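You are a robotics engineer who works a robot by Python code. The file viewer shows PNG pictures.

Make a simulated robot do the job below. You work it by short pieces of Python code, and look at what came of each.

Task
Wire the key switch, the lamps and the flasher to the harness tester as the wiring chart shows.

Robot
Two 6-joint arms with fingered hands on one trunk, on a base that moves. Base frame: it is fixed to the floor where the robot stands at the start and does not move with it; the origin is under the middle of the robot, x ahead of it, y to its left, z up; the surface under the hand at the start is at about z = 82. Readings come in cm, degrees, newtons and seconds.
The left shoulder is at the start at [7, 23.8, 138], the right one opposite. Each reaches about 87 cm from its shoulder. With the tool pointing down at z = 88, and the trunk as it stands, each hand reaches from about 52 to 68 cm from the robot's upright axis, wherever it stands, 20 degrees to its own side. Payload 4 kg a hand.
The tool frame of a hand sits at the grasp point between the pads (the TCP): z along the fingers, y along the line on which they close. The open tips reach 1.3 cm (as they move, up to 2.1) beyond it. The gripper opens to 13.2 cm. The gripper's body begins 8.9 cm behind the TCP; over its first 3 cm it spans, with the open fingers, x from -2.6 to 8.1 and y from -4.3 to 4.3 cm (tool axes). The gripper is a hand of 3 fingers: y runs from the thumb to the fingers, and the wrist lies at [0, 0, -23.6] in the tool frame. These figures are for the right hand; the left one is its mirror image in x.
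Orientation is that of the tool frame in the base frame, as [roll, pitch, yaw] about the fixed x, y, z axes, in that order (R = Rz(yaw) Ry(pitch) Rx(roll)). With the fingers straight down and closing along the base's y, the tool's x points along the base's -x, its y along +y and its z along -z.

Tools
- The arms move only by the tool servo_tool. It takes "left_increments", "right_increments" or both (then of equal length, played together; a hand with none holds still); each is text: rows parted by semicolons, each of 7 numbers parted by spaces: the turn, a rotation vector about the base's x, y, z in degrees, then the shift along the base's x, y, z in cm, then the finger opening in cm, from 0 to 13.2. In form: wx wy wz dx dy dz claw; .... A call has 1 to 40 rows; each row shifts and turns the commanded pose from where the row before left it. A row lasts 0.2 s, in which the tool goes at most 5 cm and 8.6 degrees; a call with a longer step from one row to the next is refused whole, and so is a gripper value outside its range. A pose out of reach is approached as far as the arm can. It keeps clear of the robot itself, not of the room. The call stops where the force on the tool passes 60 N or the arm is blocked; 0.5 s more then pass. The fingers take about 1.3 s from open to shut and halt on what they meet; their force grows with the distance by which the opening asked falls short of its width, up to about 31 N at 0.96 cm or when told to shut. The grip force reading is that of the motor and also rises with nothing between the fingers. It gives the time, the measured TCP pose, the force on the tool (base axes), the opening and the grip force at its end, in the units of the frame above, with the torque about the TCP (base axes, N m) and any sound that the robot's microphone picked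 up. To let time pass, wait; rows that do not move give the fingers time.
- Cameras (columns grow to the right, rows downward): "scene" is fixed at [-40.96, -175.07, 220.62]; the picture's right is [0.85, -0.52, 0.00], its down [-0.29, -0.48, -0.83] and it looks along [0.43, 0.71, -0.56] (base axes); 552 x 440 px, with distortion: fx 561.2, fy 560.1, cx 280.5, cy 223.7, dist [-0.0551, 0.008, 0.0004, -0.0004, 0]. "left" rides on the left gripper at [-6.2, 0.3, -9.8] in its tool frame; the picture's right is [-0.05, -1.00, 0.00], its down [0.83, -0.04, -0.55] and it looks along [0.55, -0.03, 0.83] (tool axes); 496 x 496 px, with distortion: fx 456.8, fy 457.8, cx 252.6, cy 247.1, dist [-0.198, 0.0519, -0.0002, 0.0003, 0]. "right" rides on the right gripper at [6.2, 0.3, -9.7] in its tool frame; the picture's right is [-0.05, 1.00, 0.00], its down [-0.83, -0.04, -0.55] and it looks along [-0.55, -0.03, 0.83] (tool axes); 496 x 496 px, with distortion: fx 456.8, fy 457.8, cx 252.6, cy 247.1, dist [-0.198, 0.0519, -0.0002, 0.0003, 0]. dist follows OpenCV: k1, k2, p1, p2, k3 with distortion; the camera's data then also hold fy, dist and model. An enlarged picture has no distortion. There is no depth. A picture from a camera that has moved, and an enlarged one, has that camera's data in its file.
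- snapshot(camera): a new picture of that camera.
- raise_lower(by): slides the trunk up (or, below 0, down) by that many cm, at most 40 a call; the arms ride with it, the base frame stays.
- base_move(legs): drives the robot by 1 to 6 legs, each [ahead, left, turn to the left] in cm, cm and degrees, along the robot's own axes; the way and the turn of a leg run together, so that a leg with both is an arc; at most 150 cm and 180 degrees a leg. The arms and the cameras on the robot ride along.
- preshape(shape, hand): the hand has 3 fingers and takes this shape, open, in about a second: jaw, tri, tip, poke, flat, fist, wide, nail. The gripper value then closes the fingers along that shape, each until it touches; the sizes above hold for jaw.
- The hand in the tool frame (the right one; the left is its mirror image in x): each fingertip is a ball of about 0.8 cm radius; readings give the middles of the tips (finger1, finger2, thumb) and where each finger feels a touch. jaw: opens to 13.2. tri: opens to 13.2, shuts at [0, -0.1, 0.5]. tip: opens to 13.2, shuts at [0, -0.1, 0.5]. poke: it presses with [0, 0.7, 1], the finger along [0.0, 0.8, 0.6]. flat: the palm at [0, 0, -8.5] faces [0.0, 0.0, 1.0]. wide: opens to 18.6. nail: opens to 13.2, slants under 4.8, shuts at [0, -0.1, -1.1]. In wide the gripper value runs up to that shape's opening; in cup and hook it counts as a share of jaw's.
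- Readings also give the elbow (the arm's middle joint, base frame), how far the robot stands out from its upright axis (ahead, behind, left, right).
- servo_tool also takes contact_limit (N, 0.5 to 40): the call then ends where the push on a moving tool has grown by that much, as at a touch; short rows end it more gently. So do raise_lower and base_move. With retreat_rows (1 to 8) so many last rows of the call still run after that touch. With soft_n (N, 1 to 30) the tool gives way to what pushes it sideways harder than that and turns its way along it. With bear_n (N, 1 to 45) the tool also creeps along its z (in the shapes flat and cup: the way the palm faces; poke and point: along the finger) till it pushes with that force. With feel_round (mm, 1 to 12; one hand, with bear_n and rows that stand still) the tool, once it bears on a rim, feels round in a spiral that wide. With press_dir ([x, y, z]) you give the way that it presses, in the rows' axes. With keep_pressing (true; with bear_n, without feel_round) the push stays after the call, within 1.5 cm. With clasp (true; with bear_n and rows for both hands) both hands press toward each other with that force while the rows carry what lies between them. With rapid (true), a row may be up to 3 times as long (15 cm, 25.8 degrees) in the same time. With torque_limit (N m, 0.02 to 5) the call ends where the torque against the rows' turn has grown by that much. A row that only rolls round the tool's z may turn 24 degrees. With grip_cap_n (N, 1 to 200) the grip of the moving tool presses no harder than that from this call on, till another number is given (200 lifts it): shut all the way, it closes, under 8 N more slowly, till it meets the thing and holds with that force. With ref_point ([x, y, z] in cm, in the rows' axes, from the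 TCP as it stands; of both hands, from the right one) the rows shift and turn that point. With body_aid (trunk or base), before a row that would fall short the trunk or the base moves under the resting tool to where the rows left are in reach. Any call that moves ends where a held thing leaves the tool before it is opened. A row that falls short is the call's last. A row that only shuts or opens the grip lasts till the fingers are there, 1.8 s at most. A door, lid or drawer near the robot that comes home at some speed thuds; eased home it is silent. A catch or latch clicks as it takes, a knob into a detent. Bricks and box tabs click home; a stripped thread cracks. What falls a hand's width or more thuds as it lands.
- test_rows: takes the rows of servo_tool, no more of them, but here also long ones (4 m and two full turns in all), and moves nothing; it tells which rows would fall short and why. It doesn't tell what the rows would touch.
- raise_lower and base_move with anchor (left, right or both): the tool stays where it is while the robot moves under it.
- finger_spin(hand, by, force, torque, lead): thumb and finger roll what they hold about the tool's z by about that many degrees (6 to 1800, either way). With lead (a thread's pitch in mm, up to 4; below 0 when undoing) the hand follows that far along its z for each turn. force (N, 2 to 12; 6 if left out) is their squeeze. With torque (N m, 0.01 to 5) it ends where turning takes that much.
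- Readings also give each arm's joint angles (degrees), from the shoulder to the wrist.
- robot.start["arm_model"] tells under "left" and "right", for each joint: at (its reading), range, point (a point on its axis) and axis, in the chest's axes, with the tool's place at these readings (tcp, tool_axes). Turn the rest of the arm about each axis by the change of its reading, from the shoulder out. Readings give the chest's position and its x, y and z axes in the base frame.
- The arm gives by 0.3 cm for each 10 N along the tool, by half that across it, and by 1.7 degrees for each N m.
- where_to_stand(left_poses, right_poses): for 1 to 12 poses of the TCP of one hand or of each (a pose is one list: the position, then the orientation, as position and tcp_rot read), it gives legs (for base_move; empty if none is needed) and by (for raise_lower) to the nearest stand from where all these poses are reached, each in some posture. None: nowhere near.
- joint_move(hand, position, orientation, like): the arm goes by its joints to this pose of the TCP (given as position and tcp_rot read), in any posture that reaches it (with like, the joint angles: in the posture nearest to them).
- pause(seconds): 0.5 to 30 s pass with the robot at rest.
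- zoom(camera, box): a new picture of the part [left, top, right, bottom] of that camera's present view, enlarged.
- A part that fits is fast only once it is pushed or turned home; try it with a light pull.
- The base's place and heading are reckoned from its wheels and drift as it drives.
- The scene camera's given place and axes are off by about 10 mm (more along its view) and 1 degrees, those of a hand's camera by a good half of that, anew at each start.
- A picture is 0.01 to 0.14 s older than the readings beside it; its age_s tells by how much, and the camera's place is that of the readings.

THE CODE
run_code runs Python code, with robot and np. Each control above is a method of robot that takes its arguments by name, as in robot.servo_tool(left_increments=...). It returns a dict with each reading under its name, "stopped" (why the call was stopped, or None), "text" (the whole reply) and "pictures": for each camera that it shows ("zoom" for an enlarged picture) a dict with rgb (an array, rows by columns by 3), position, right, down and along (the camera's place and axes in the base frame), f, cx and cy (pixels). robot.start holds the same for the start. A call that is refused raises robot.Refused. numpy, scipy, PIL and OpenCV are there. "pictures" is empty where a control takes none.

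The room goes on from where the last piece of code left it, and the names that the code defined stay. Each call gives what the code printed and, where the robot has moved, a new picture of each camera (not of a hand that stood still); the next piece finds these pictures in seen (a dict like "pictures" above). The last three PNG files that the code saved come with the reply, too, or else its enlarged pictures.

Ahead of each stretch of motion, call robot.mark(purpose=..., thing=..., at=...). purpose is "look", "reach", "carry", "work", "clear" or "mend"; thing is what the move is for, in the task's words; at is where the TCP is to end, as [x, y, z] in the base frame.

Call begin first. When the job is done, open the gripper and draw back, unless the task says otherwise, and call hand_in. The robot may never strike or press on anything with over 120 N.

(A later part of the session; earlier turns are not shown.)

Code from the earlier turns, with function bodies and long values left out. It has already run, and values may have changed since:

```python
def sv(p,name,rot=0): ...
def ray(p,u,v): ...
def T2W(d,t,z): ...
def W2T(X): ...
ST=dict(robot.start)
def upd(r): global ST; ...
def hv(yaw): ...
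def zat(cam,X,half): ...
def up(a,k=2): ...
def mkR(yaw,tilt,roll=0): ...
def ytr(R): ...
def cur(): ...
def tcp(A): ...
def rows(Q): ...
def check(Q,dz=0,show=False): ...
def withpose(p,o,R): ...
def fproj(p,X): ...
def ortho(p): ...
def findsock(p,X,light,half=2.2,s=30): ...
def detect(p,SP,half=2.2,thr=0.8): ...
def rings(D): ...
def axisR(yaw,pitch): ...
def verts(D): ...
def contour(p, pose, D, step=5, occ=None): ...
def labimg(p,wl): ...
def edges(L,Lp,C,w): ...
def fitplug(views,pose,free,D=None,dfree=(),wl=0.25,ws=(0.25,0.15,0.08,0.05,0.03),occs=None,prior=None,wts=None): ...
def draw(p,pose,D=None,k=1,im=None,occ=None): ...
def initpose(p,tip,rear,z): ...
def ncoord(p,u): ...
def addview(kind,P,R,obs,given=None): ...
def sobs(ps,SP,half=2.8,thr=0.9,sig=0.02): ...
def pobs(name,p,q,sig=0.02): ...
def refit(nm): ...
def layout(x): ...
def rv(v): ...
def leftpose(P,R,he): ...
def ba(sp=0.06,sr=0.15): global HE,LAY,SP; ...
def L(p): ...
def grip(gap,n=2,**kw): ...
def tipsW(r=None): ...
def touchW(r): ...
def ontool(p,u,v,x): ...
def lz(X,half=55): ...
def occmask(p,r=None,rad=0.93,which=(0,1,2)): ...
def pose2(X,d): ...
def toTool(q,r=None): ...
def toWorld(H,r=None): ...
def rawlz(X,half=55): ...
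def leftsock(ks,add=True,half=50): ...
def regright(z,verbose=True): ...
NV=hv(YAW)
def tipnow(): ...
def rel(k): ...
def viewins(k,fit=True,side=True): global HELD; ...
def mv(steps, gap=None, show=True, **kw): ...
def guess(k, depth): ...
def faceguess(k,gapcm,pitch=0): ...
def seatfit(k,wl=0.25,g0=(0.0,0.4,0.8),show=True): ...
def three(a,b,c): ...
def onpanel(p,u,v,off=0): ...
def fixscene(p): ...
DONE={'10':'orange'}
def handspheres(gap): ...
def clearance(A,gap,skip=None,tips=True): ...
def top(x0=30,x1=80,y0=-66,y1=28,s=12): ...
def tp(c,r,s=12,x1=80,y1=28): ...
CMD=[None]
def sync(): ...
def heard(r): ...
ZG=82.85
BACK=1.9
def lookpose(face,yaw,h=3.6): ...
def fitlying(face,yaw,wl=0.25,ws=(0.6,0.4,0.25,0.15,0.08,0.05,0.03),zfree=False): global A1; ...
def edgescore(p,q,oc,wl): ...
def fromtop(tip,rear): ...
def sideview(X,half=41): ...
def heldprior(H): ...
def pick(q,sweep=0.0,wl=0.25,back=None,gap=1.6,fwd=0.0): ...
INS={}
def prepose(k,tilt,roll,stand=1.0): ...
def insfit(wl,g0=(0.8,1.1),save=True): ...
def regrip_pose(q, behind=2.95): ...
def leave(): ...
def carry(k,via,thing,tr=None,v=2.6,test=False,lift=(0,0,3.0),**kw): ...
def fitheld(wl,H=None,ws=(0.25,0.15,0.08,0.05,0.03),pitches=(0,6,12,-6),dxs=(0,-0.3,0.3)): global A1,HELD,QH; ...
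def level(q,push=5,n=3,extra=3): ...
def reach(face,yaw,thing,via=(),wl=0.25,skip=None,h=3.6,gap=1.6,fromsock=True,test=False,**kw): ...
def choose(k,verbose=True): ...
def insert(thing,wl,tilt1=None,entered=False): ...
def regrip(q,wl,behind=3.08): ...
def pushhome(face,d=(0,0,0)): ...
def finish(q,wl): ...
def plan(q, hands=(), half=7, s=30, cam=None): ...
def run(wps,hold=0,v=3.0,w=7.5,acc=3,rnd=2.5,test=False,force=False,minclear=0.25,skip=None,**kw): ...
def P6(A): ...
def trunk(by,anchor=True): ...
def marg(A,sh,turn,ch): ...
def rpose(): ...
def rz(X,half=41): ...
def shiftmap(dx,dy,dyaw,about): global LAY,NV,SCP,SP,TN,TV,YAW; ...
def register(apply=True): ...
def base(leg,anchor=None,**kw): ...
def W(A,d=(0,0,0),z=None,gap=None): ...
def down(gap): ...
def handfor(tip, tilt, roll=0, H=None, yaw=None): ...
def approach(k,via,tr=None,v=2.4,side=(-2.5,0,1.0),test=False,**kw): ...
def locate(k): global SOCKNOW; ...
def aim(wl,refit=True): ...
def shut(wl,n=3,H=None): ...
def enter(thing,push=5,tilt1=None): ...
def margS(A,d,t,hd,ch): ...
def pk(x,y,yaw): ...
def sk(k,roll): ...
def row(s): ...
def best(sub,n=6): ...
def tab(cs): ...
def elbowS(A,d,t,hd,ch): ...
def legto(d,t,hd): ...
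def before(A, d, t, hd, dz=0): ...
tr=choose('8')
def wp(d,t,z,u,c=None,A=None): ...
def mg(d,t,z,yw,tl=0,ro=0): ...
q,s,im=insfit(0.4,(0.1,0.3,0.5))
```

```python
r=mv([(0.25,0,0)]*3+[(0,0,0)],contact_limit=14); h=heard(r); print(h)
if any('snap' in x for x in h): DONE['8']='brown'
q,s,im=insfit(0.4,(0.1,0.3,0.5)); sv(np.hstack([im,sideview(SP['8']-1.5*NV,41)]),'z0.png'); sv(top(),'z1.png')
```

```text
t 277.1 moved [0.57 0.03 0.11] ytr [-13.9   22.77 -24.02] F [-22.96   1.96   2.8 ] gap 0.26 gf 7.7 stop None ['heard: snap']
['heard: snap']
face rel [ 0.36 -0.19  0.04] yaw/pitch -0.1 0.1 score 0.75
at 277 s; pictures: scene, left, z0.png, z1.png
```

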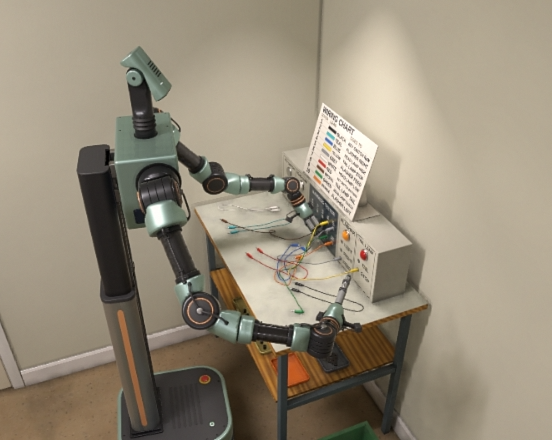

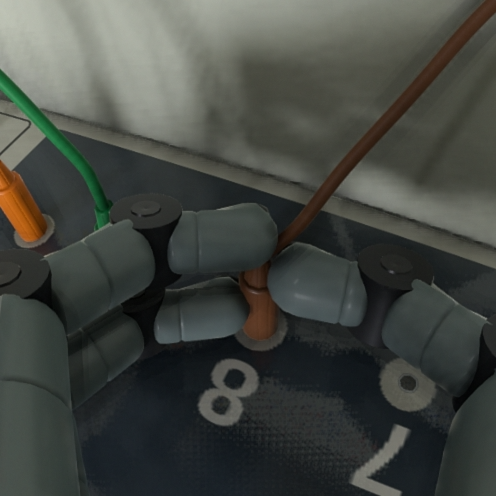

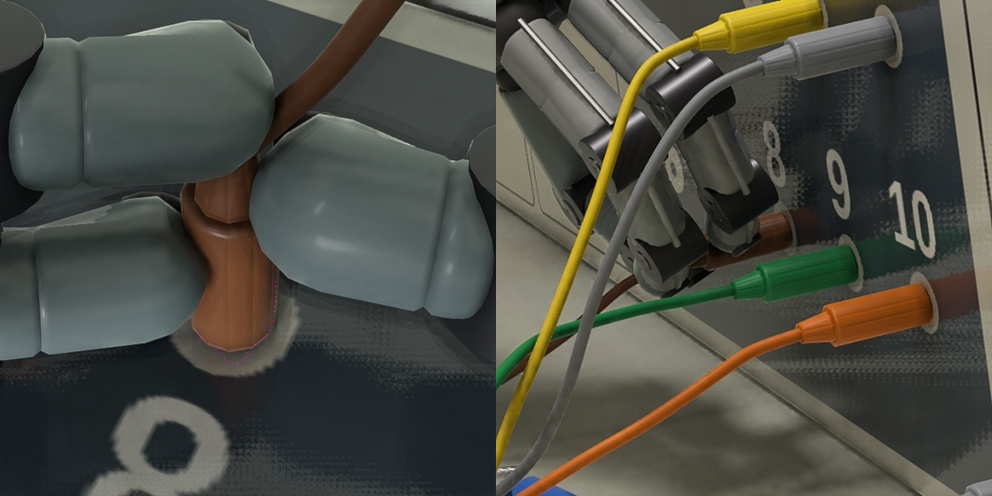

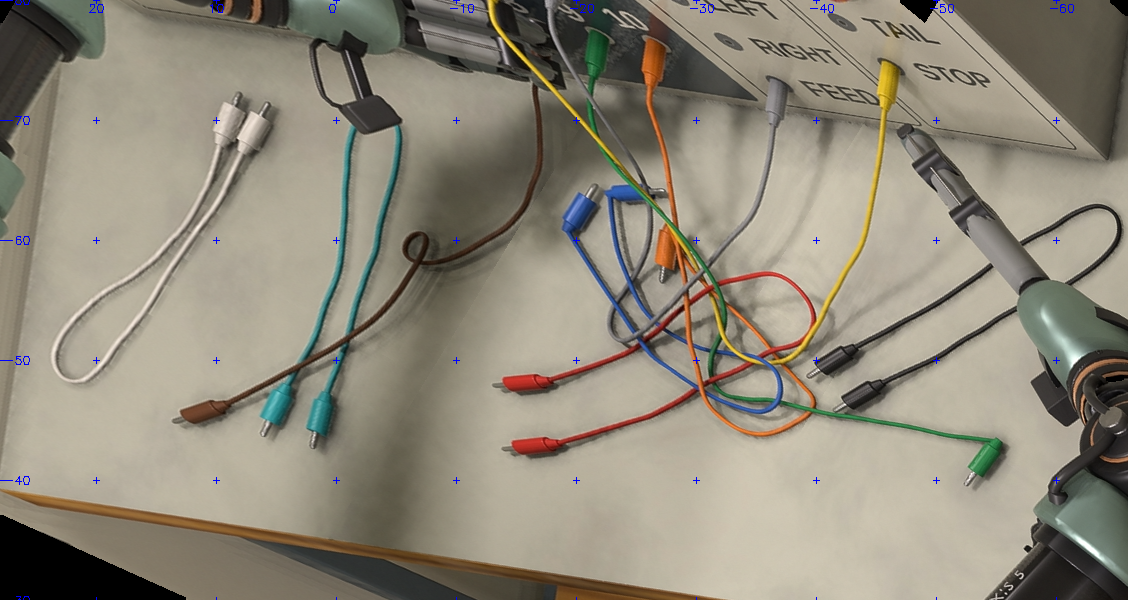

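```python
X0=np.array([61,-19,84.]); a=rz(X0,62); b=zat('scene',X0,16)
sv(np.rot90(a['rgb'],-1),'z0.png'); sv(b['rgb'],'z1.png')
```

```text
at 277 s; pictures: z0.png, z1.png
```

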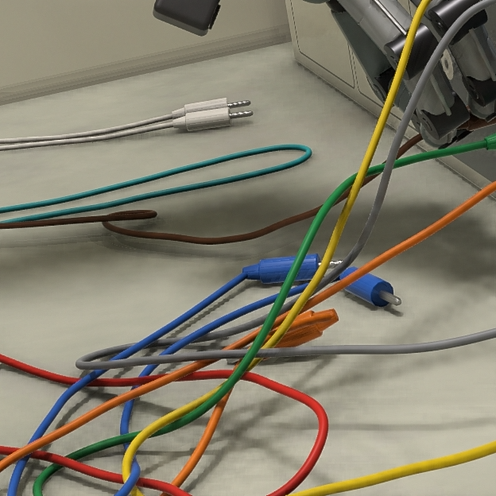

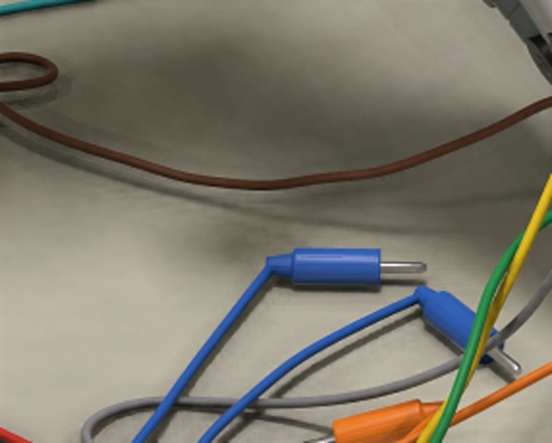

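```python
def tri2(pa,A_,pb,B_,rota=True):
    f=(lambda c,r:(r,495-c)) if rota else (lambda c,r:(c,r))
    A_=np.array(A_,float); s=np.r_[0,np.cumsum(np.linalg.norm(np.diff(A_,axis=0),axis=1))]; ss=np.linspace(0,s[-1],200)
    RA=[ray(pa,*f(np.interp(x,s,A_[:,0]),np.interp(x,s,A_[:,1]))) for x in ss]; out=[]
    for uv in B_:
        o,d=ray(pb,*uv); e=[]
        for oa,da in RA:
            n=np.cross(d,da); e.append(abs((oa-o)@n)/np.linalg.norm(n))
        i=int(np.argmin(e)); oa,da=RA[i]; t=np.linalg.lstsq(np.c_[d,-da],oa-o,rcond=None)[0]; out.append(np.r_[o+t[0]*d,e[i]])
    return np.array(out)
print(tri2(a,[(420,138),(370,175),(300,213),(240,238),(200,240),(150,236),(105,227)],b,[(552,103),(480,130),(400,165),(330,177),(265,185),(200,178),(120,157),(50,136)]))
print('green',tri2(a,[(495,143),(400,162),(350,180),(322,215),(290,280),(255,350),(215,400)],b,[(550,216),(520,240),(490,290),(472,350),(445,438)]))
print('yellow',tri2(a,[(425,0),(380,125),(345,215),(322,275),(285,330),(250,370)],b,[(550,180),(520,255),(490,320),(460,390),(425,440)]))
print('blue1',tri2(a,[(350,263),(244,272)],b,[(427,267),(380,266),(268,266)]))
```

```text
[[ 68.39 -22.64  87.67   0.01]
 [ 66.88 -21.17  86.36   0.03]
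 [ 64.58 -20.38  85.46   0.02]
 [ 63.2  -18.72  84.52   0.03]
 [ 61.9  -17.19  83.77   0.01]
 [ 60.7  -15.46  83.43   0.01]
 [ 59.29 -13.17  83.33   0.01]
 [ 57.79 -11.58  83.7    0.02]]
green [[ 64.15 -28.66  88.89   0.01]
 [ 62.63 -29.35  89.05   0.02]
 [ 60.65 -30.78  88.95   0.02]
 [ 58.95 -32.41  88.55   0.02]
 [ 56.79 -34.33  87.58   0.02]]
yellow [[ 63.59 -29.37  90.8    0.01]
 [ 62.02 -30.25  89.32   0.  ]
 [ 60.69 -30.77  87.87   0.02]
 [ 59.24 -31.49  86.43   0.02]
 [ 57.85 -31.83  85.43   0.04]]
blue1 [[ 64.28 -22.38  83.08   0.  ]
 [ 63.11 -21.64  83.1    0.01]
 [ 60.29 -19.89  83.09   0.1 ]]
at 277 s; pictures: none, as the robot has not moved
```

```python
face,yaw=fromtop((597,185),(569,229)); print(face,yaw); INS['colour']='blue'
q=reach(face,yaw,'blue lead, first plug',wl=0.25)
y=q[3]; g=q[:2]-BACK*hv(y)[:2]
sv(plan(q,[np.r_[g,ZG,y,0,0,1.6]]),'z1.png')
```

```text
[ 63.57 -21.1   82.54] -32.471192290848585
t 279.8 12 rows err [ 0.23 -0.14  0.29  0.07  0.5  -0.2 ] F [-0.6, -0.3, 0.3] gap 1.53 stop None [] []
lying [ 63.39 -20.96  82.54 -32.99   0.  ] score 0.85 free fit [ 63.24 -20.88  82.9  -32.92   0.37] 0.95
at 280 s; pictures: scene, right, left, z0.png, z1.png
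```

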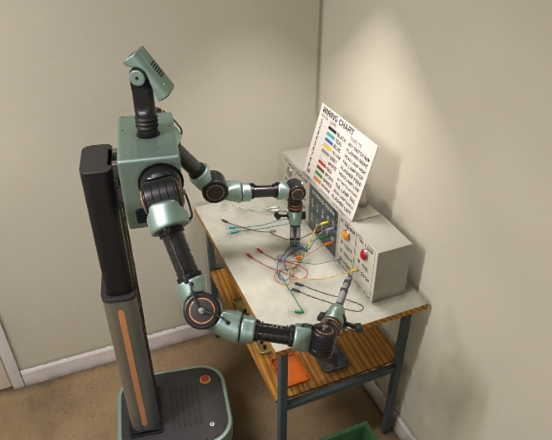

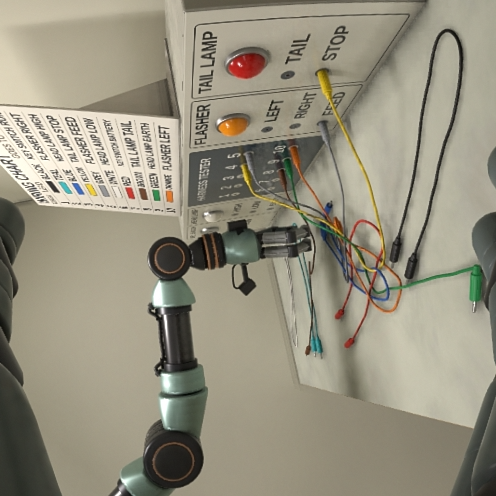

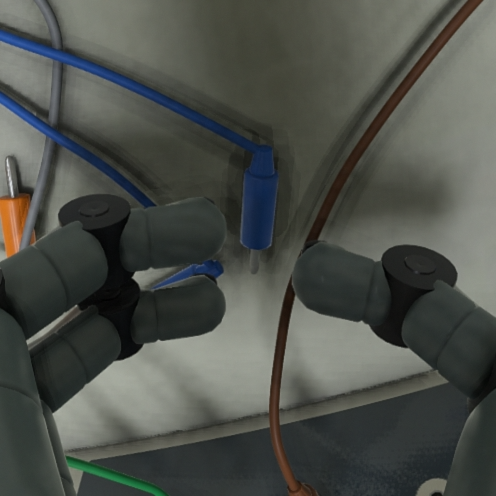

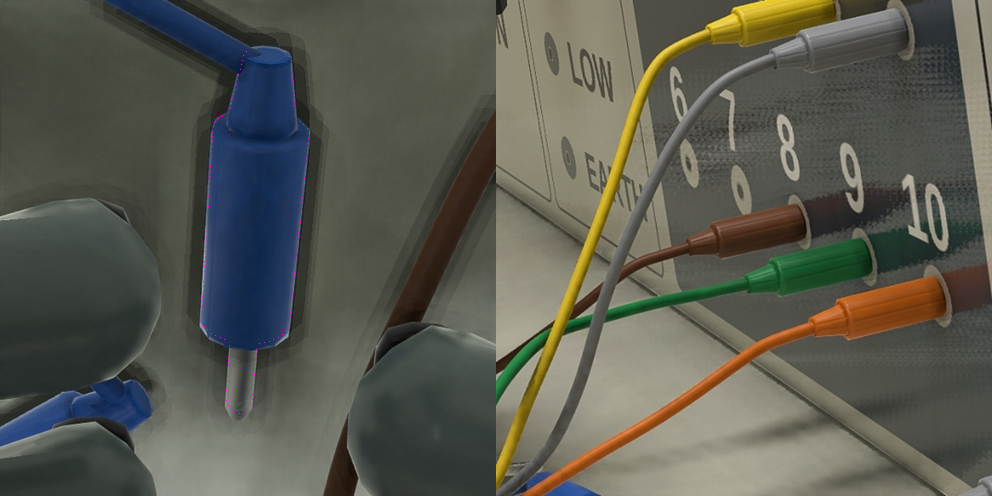

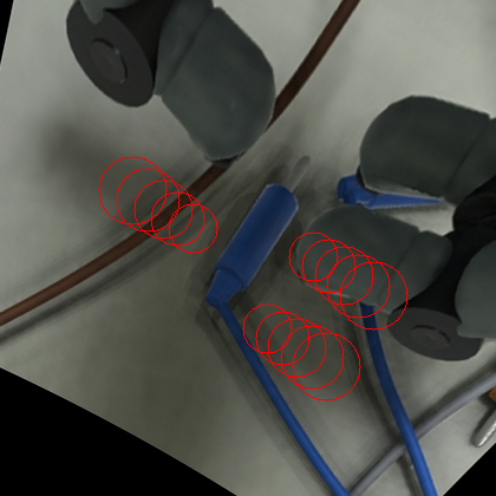

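```python
lat=hv(y+90)[:2]
def P(xy,z,gap=1.6): return np.r_[xy,z,y,0,0,gap]
run([P(g-0.9*lat,85.5),P(g-0.9*lat,84.05),P(g+0.1*lat,83.75),P(g,82.98)],v=0.8,acc=2,rnd=0.4,minclear=0.1)
okd=down(1.6); print(okd)
if okd: print(shut(0.25))
else: sv(lz(q[:3],100)['rgb'],'z0.png')
```

```text
t 281.9 8 rows err [ 0.11 -0.01 -0.19 -0.21 -0.   -0.1 ] F [-0.5, -0.8, 1.6] gap 1.6 stop None [] []
down: tips z [82.74 82.7  82.78] touch [[-1.13, 1.57, -0.23], None, [-0.01, -1.64, -0.35]] F [1.3, -0.3, 1.9]
True
shut: gap 0.59 gf 4.7 [[-1.27, 1.03, -1.03], [1.21, 1.14, -1.11], [-0.04, -1.33, -1.26]]
held [ 1.73 -0.12 -1.03] yaw/pitch in hand [1.54 0.12] scores [(0.97, 0), (0.97, 0), (0.97, 1), (0.53, 1)]
True
at 284 s; pictures: scene, left, z0.png
```

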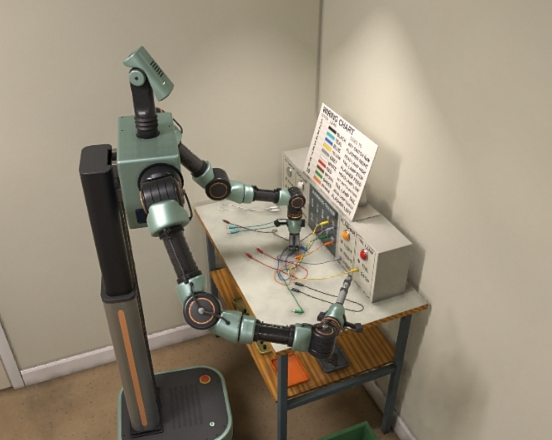

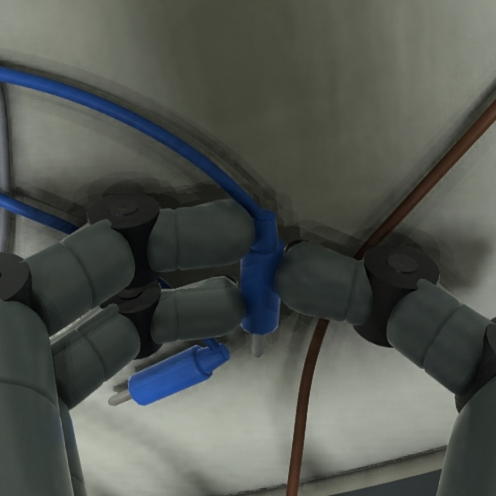

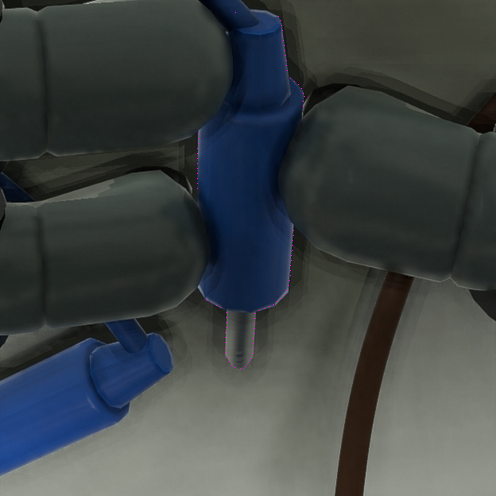

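```python
c=CMD[0].copy(); print(W2T(c[:3]))
def PT(d,t,z,yw,tl=0,ro=0,gap=0): return np.r_[T2W(d,t,z),yw,tl,ro,gap]
PW=[np.r_[c[:3]+[0,0,3],c[3:],0],PT(61,-6,90,-5),PT(56,5,98,40,20),PT(54,16,111,65,38),PT(54,26,125,75,48)]
def stand():
    b=ST['robot x, y, heading']; x=W2T(np.r_[b[:2],0]); return (x[0],x[1],b[2],ST['chest position'][2])
for A in PW: print(check([A[:6]]),elbowS(A,*stand())[1])
Q=run(PW,v=2.4,acc=4,test=True)
```

```text
[ 64.05 -10.38  82.81]
(23.2, (0, array([  31.,    0.,   52.,    0.,  -83., -105.]))) [ 33.74  -5.07 115.71]
(20.0, (0, array([ 22.,   5.,  74.,   5., -95., -78.]))) [ 29.64  -1.61 112.82]
(14.2, (0, array([   4.,   17.,  108.,   -0., -101.,  -31.]))) [ 21.25   6.17 110.66]
(-5.0, (0, array([   7.,   33.,  118.,   -5., -120.,  -12.]))) [ 24.08  13.55 114.44]
(-14.7, (0, array([  18.,   57.,  115.,    8., -130.,   -7.]))) [ 27.99  22.16 124.18]
rows 30 margin (-14.7, (29, array([  18.,   57.,  115.,    8., -130.,   -7.]))) {'panel': 6.82, 'lamp': 13.88, 'plug': 4.81} left hand would fall short: row 20, 21, 22, 23, 24, 25, 26, 27, 28, 30 (row 20: joint 5 at its end (1 is at the shoulder); short by 2.2 cm and 4.0 degrees; another posture of the arm reaches the last pose; with body_aid the robot looks for a place from which the rows are in reach)
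at 284 s; pictures: scene
```

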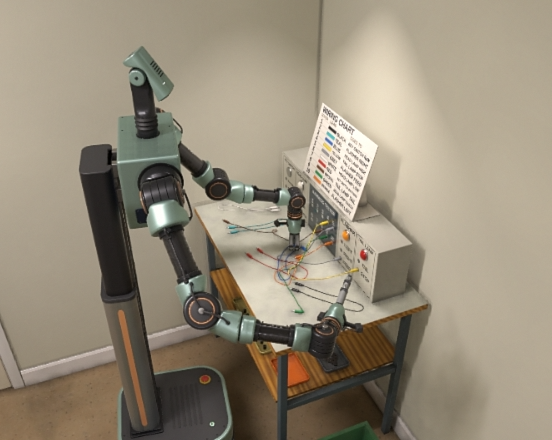

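```python
def bestori(d,t,z,G,st=None,yws=range(-10,91,10),tls=range(0,81,10),emax=27.5):
    st=st or stand(); u=T2W(d,t,z)-T2W(*G); dist=np.linalg.norm(u); u/=dist; res=[]
    for yw in yws:
        for tl in tls:
            A=PT(d,t,z,yw,tl); m=margS(A,*st)
            if m<4: continue
            e=elbowS(A,*st)[1][1]
            if e>emax: continue
            ang=np.degrees(np.arccos(axisR(yw,tl)[:,0]@u)); res.append((min(m,12)-0.2*ang,yw,tl,round(m),round(ang),round(e),round(dist)))
    res.sort(reverse=True); return res[0][1:] if res else None
G=(54.8,-13.8,84)
for p in [(56,5,98),(56,15,110),(58,15,112),(56,26,122),(60,26,122),(58,24,128),(62,22,130),(52,28,116),(56,28,120),(58,20,134)]: print(p,bestori(*p,G))
```

```text
(56, 5, 98) (70, 40, 15, 7, -4, 23)
(56, 15, 110) (60, 60, 17, 21, 4, 39)
(58, 15, 112) (60, 60, 16, 18, 4, 40)
(56, 26, 122) (60, 80, 14, 37, 18, 55)
(60, 26, 122) (50, 50, 11, 18, 26, 55)
(58, 24, 128) (60, 80, 12, 31, 15, 58)
(62, 22, 130) (40, 70, 15, 23, 23, 59)
(52, 28, 116) (60, 80, 15, 44, 22, 53)
(56, 28, 120) (70, 80, 12, 39, 16, 55)
(58, 20, 134) (60, 80, 12, 25, 9, 60)
at 284 s; pictures: none, as the robot has not moved
```

```python
PW=[np.r_[c[:3]+[0,0,3],c[3:],0],PT(61,-6,90,-8,5),PT(57,4,98,40,32),PT(57.5,12,108,53,53),PT(58.5,17,116,53,63),PT(60,23,128,48,71)]
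for A in PW: print(check([A[:6]]),elbowS(A,*stand())[1])
Q=run(PW,v=2.2,acc=4,test=True)
if check(Q[1:])[0]>4:
    robot.mark(purpose='carry',thing='blue lead, drawn out of the tangle on its way to tester socket 3',at=list(tcp(PW[-1]).round(1)))
    run(PW[:4],v=2.2,acc=4,grip_cap_n=9,hold=2); print(ST['left_mean force'])
    sv(top(),'z0.png'); sv(sideview(np.array([54,-24,86.]),95),'z1.png')
```

```text
(23.2, (0, array([  31.,    0.,   52.,    0.,  -83., -105.]))) [ 33.74  -5.07 115.71]
(23.4, (0, array([ 18.,   5.,  79.,   4., -92., -80.]))) [ 27.72  -1.37 111.87]
(22.8, (0, array([  1.,   7., 108., -20., -92., -34.]))) [ 19.03   1.02 109.4 ]
(18.7, (0, array([  3.,  11., 114., -39., -96., -29.]))) [ 20.37   2.91 109.84]
(15.6, (0, array([  5.,  22., 119., -38., -99., -31.]))) [ 22.44   8.41 111.62]
(10.1, (0, array([   8.,   52.,  125.,  -15., -105.,  -25.]))) [ 25.08  20.81 120.63]
rows 33 margin (10.1, (31, array([   8.,   51.,  125.,  -15., -105.,  -25.]))) {'panel': 6.82, 'lamp': 13.31, 'plug': 4.8} every row is in reach
t 288.6 24 rows err [0.15 0.06 0.1  0.08 0.4  0.06] F [-0.1, -0.2, 0.2] gap 0.49 stop None [] []
[-0.1, -0.08, -0.77]
at 291 s; pictures: scene, left, z0.png, z1.png
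```

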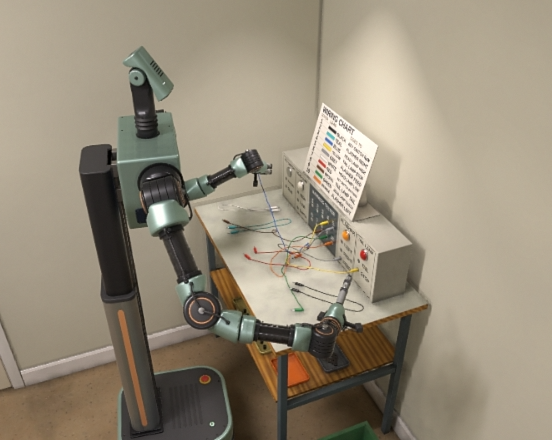

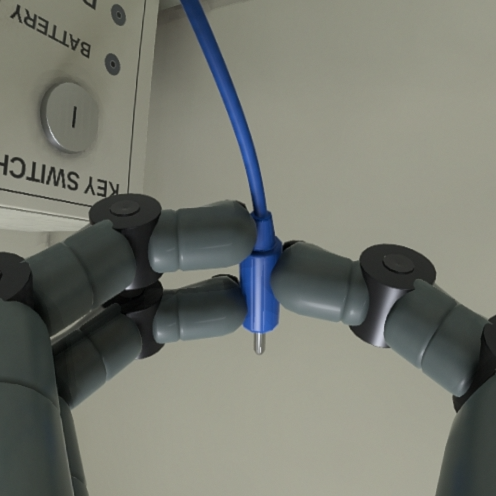

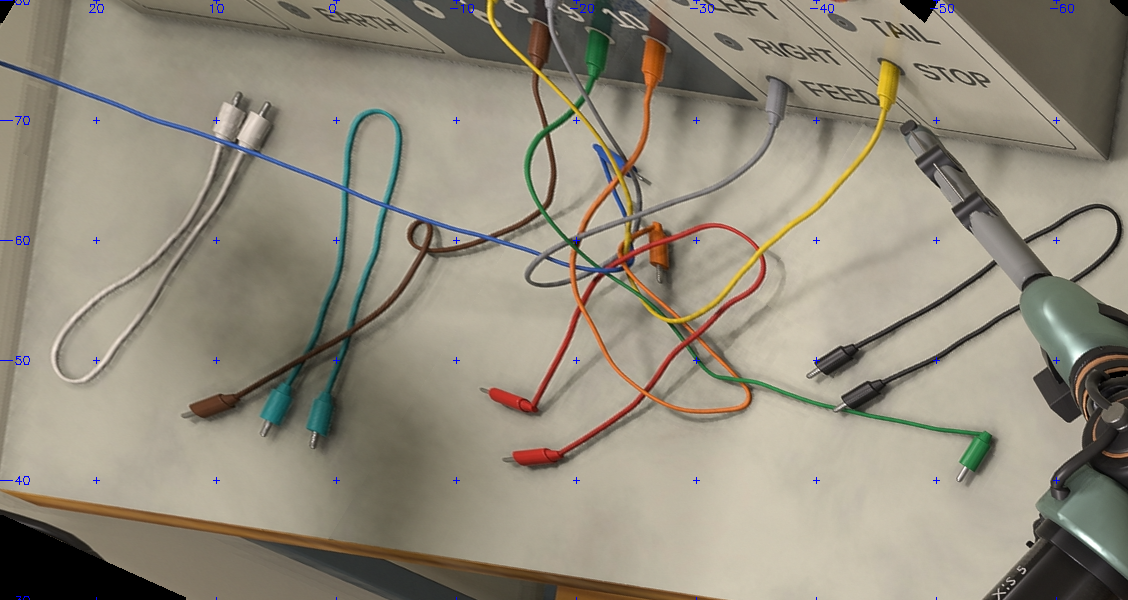

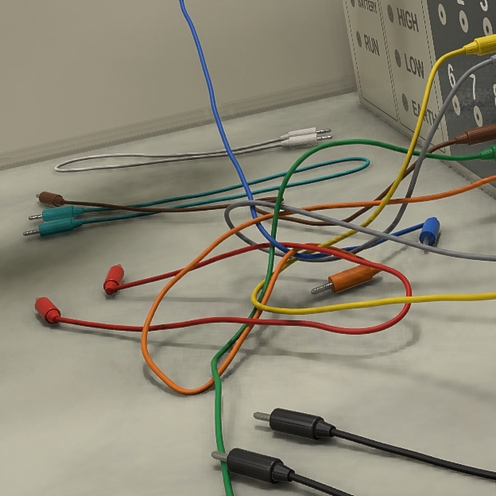

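```python
run(PW[4:],v=1.8,acc=3,grip_cap_n=9,hold=2); print(ST['left_mean force'])
sv(top(),'z0.png'); sv(sideview(np.array([56,-20,90.]),95),'z1.png')
```

```text
t 294.5 18 rows err [ 0.18  0.09 -0.06  0.34  0.1  -0.23] F [-0.3, -0.4, -0.1] gap 0.49 stop None [] []
[-0.3, -0.49, -0.33]
at 295 s; pictures: scene, left, z0.png, z1.png
```

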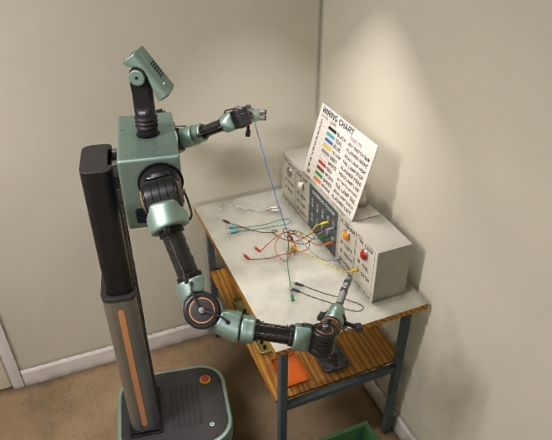

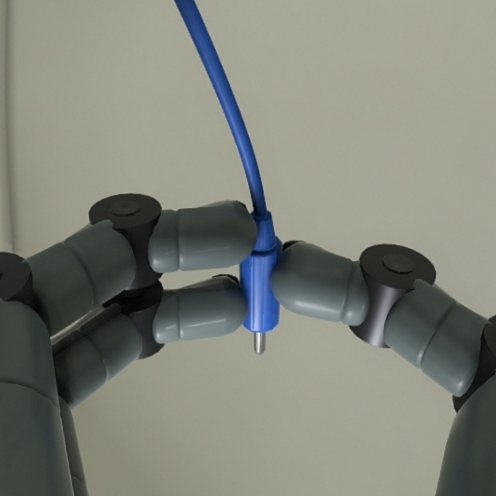

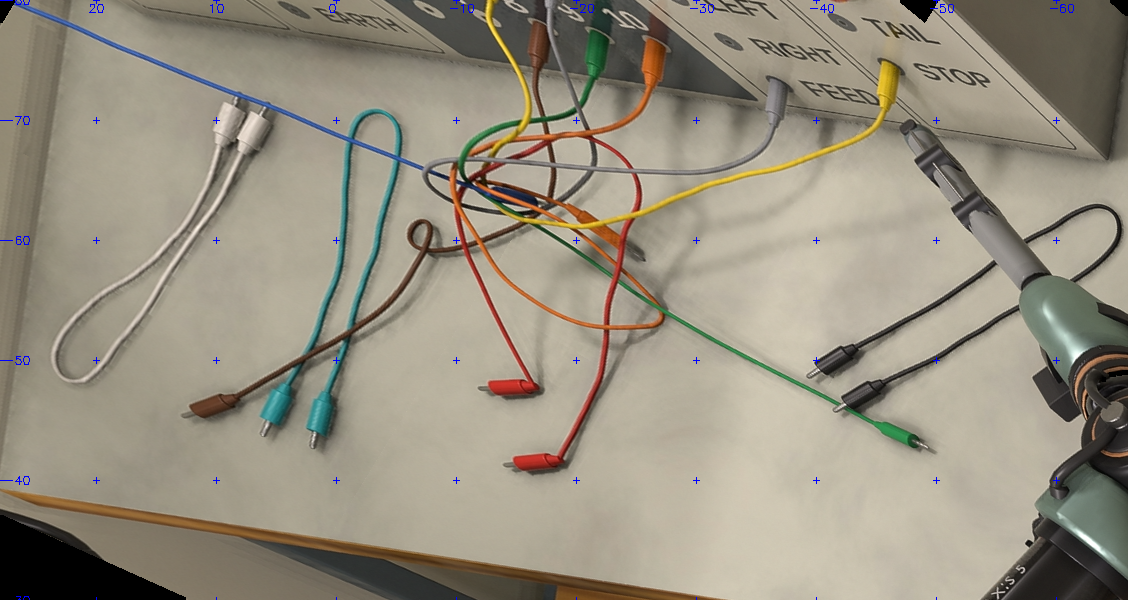

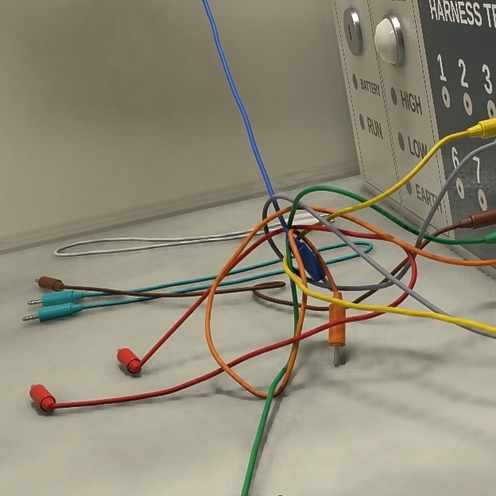

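```python
X0=np.array([58.5,-20,89.]); sv(sideview(X0,41),'z0.png'); sv(zat('scene',X0,14)['rgb'],'z1.png')
G=(61,-11,89)
for p in [(60,23,128),(60,24,134),(60,22,138),(58,24,138),(62,24,140),(60,26,136),(60,22,143),(56,24,140)]: print(p,bestori(*p,G,tls=range(50,101,10)),check([PT(*p,48,71)[:6]])[0],check([PT(*p,50,82)[:6]])[0])
```

```text
(60, 23, 128) (70, 80, 13, 31, 8, 52) 10.1 18.1
(60, 24, 134) (50, 80, 11, 30, 21, 57) 5.5 11.9
(60, 22, 138) (70, 80, 10, 24, 7, 59) 1.0 10.1
(58, 24, 138) (80, 90, 13, 36, 8, 60) 0.8 5.0
(62, 24, 140) (60, 80, 12, 25, 12, 62) 4.1 12.3
(60, 26, 136) (80, 90, 14, 38, 9, 60) 7.3 10.5
(60, 22, 143) (70, 80, 10, 22, 6, 63) -1.6 7.8
(56, 24, 140) (70, 90, 11, 35, 12, 62) -99.0 0.3
at 295 s; pictures: z0.png, z1.png
```

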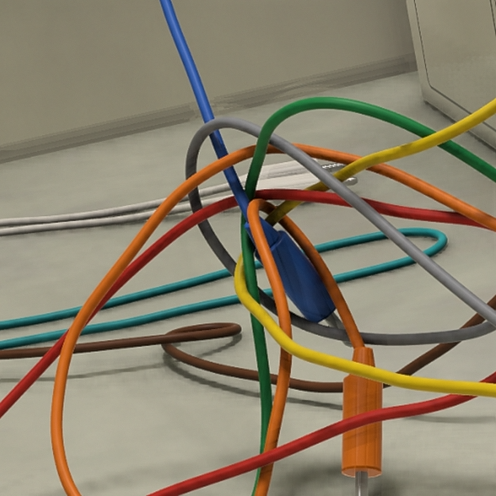

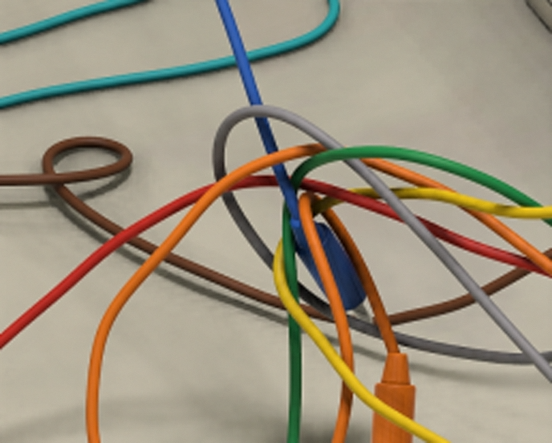

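```python
run([PT(61,24.5,134,52,78)],v=0.8,acc=2,grip_cap_n=9,hold=2,contact_limit=3); print(ST['left_mean force'])
X0=np.array([60,-18,92.]); sv(sideview(X0,70),'z0.png'); sv(zat('scene',X0,28)['rgb'],'z1.png')
```

```text
t 298.0 12 rows err [ 0.24  0.03 -0.02  0.31  0.3  -0.1 ] F [-0.3, -0.1, -1.3] gap 0.49 stop None [] []
[0.41, -0.31, -1.09]
at 299 s; pictures: scene, left, z0.png, z1.png
```

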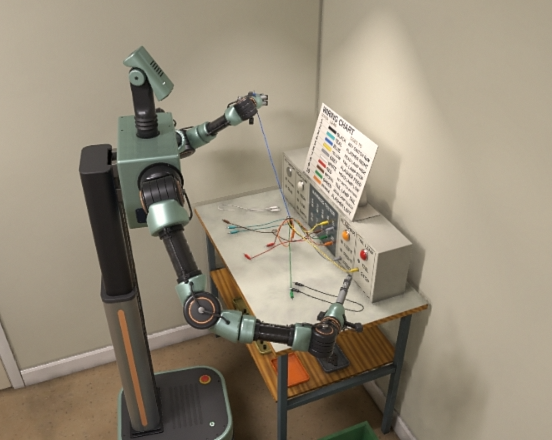

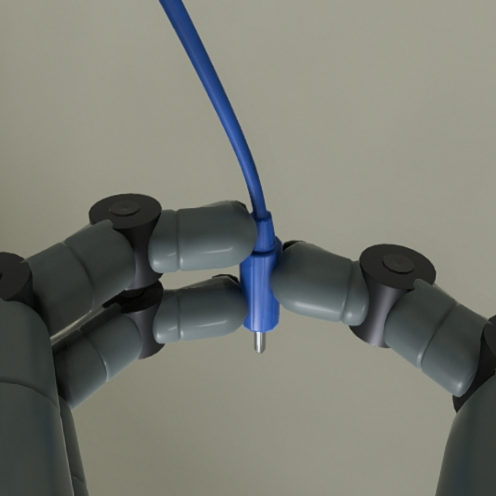

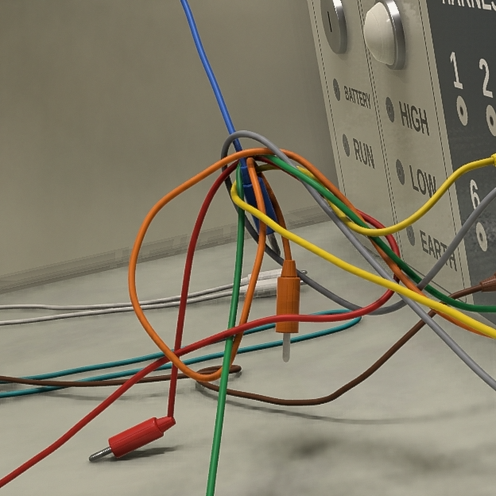

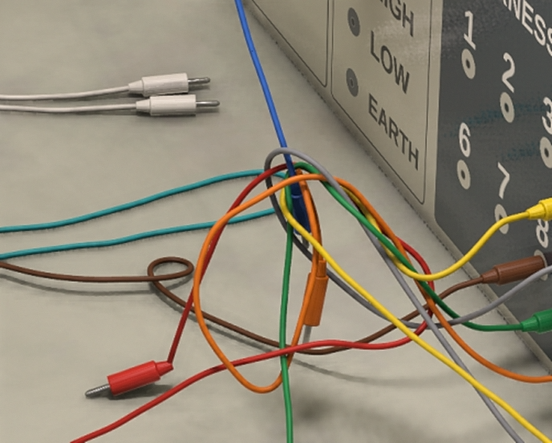

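```python
run([PT(62,25,140.5,60,82)],v=0.8,acc=2,grip_cap_n=9,hold=2,contact_limit=3); print(ST['left_mean force'])
X0=np.array([62,-16,96.]); sv(sideview(X0,75),'z0.png'); sv(zat('scene',X0,34)['rgb'],'z1.png')
```

```text
t 304.9 13 rows err [ 0.27 -0.1   0.04  0.2   0.3  -0.07] F [0.9, -0.1, -0.2] gap 0.42 stop None [] []
[0.0, -0.15, 0.0]
at 306 s; pictures: scene, left, z0.png, z1.png
```

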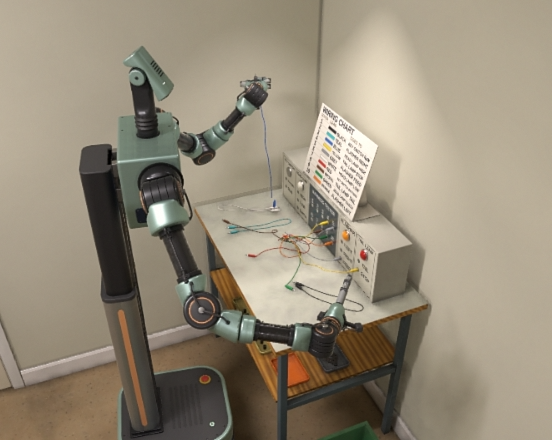

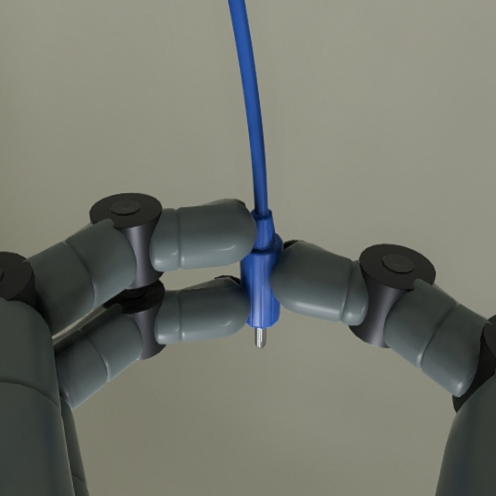

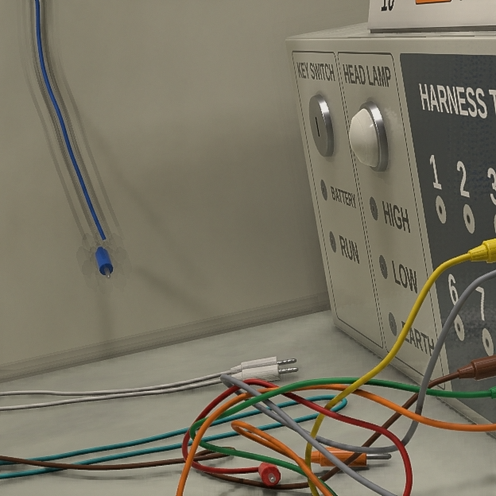

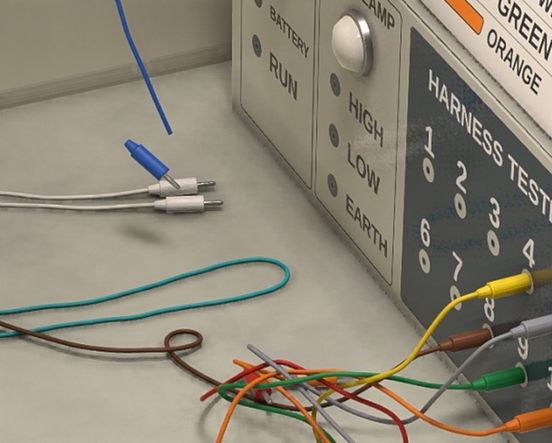

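```python
print(ST['text'][-400:])
r=upd(robot.pause(seconds=1.0)); print(heard(r))
X0=np.array([64,8,90.]); sv(sideview(X0,60),'z0.png'); sv(zat('scene',X0,34)['rgb'],'z1.png'); sv(top(),'z2.png')
```

```text
les: [9.7, 45.1, 0.0, 65.8, -57.5, 71.0, -93.5]
right_elbow: [-1.41, -72.92, 119.08]
left joints allow a turn about the tool's z of: [120.0, -220.0]
trunk travel left (down, up): [-85.6, 8.4]
robot x, y, heading: [0.24, -24.43, -18.7]
stands out: [58.7, 26.4, 60.3, 63.3]
chest position: [0.42, -24.75, 141.09]
chest axes: [[0.9472, -0.3207, -0.0024], [0.3207, 0.9472, 0.0003], [0.0022, -0.001, 1.0]]
[]
at 313 s; pictures: scene, z0.png, z1.png, z2.png
```

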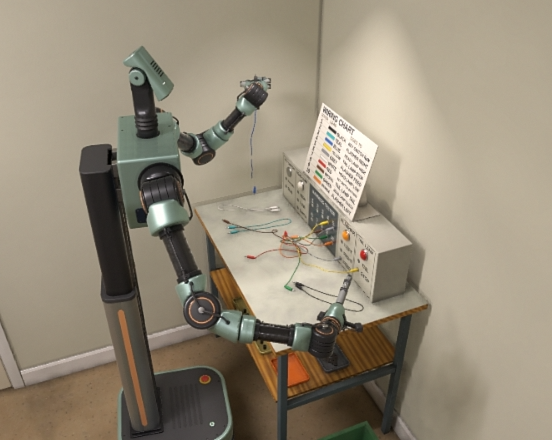

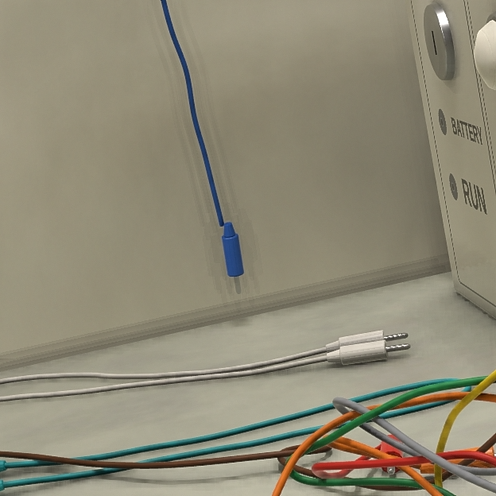

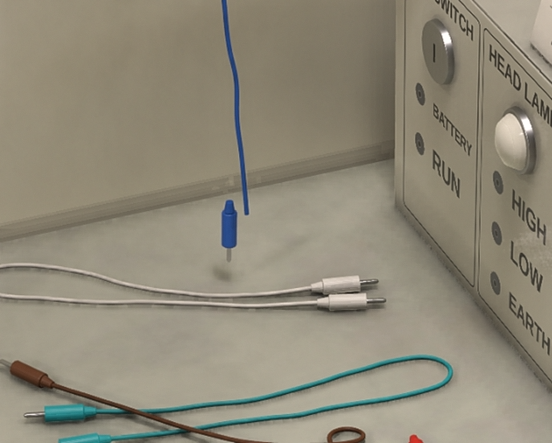

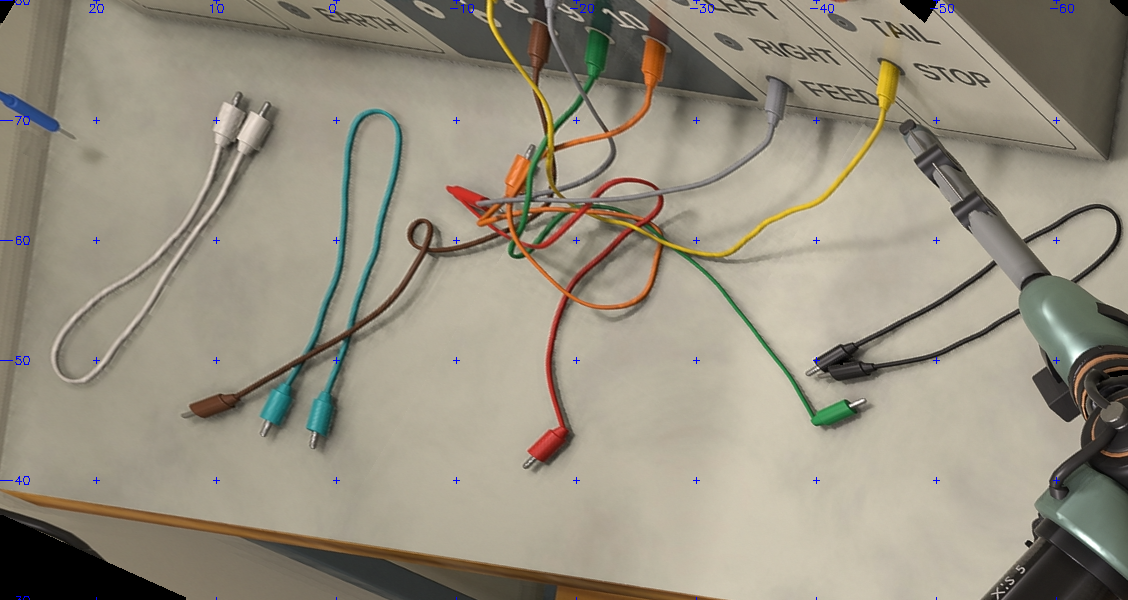

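```python
print(cur(),W2T(cur()[:3]),W2T(np.array([59,7,0])))
tr=choose('3'); A3=prepose('3',*tr); print(A3,W2T(A3[:3]))
PL=[PT(59,17,137,50,84),PT(60,14,131,42,78),PT(65,7,122,25,58),PT(66,-2,112,5,38,-5),PT(66,-8,101,-10,20,-14)]
for A in PL: print(check([A[:6]]),elbowS(A,*stand())[1])
Q=run(PL,v=2.2,acc=4,test=True)
```

```text
[ 65.32  15.26 140.55  60.11  82.1   -0.1 ] [ 62.27  24.94 140.55] [57.27 15.82  0.  ]
3 (13, -18, {'panel': 0.43, 'lamp': 10.82, 'plug': 0.51})
[ 68.88 -23.21  94.81 -10.26  13.   -18.  ] [ 71.6  -12.55  94.81]
(14.6, (0, array([ 21.,  23., 129., -51., -97., -55.]))) [ 30.17   7.03 114.43]
(12.8, (0, array([ 14.,  19., 131., -45., -94., -52.]))) [ 26.65   5.7  112.27]
(19.9, (0, array([ 16.,  15., 124., -23., -95., -56.]))) [ 27.35   3.68 112.14]
(21.3, (0, array([ 15.,  13., 115.,   1., -94., -63.]))) [ 26.88   2.68 111.77]
(25.3, (0, array([ 18.,  12.,  94.,  22., -90., -76.]))) [ 28.49   2.19 112.44]
rows 29 margin (12.1, (0, array([  32.,   36.,  115.,  -42., -103.,  -49.]))) {'panel': 7.67, 'lamp': 12.36, 'plug': 9.0} every row is in reach
at 317 s; pictures: scene
```

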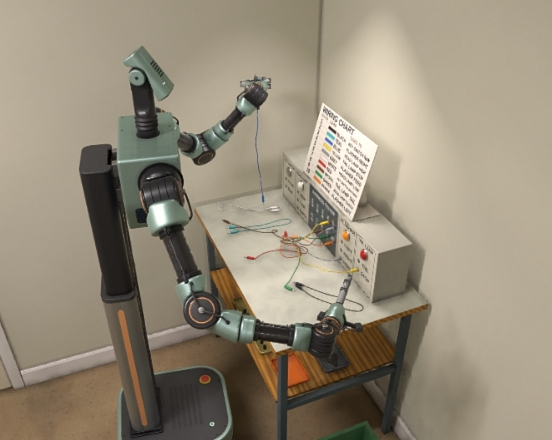

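```python
PL=[PT(58,16.5,139.5,52,86),PT(59,14,131,42,78),PT(65,7,122,25,58),PT(66,-2,112,5,38,-5),PT(66,-8,101,-10,20,-14)]
robot.mark(purpose='carry',thing='blue lead, first plug, to tester socket 3',at=list(tcp(A3).round(1)))
INS.update(k='3',tilt=tr[0],roll=tr[1]); A=A3.copy(); A[2]-=0.3
run(PL+[np.r_[A[:3]+T2W(-2.2,1.2,0.8),A[3:],0],np.r_[A,0]],v=1.9,acc=3,hold=1,grip_cap_n=9)
print(aim(0.25)); sv(top(),'z1.png')
```

```text
t 325.4 40 rows err [ 0.2  -0.05 -0.03  0.22  0.03  0.24] F [0.0, -0.1, 1.3] gap 0.39 stop None [] []
held [ 1.73 -0.16 -0.78] yaw/pitch in hand [ 3.23 -2.73] scores [(0.84, -3), (0.84, -2), (0.83, -2), (0.83, -2)]
sockets ['3', '2'] 0.93 off model [-0.01  0.11 -0.  ] tip rel [-0.72 -0.14 -0.39] plug yaw/pitch 4.9 8.8 gap 0.39
True
at 332 s; pictures: scene, left, z0.png, z1.png
```

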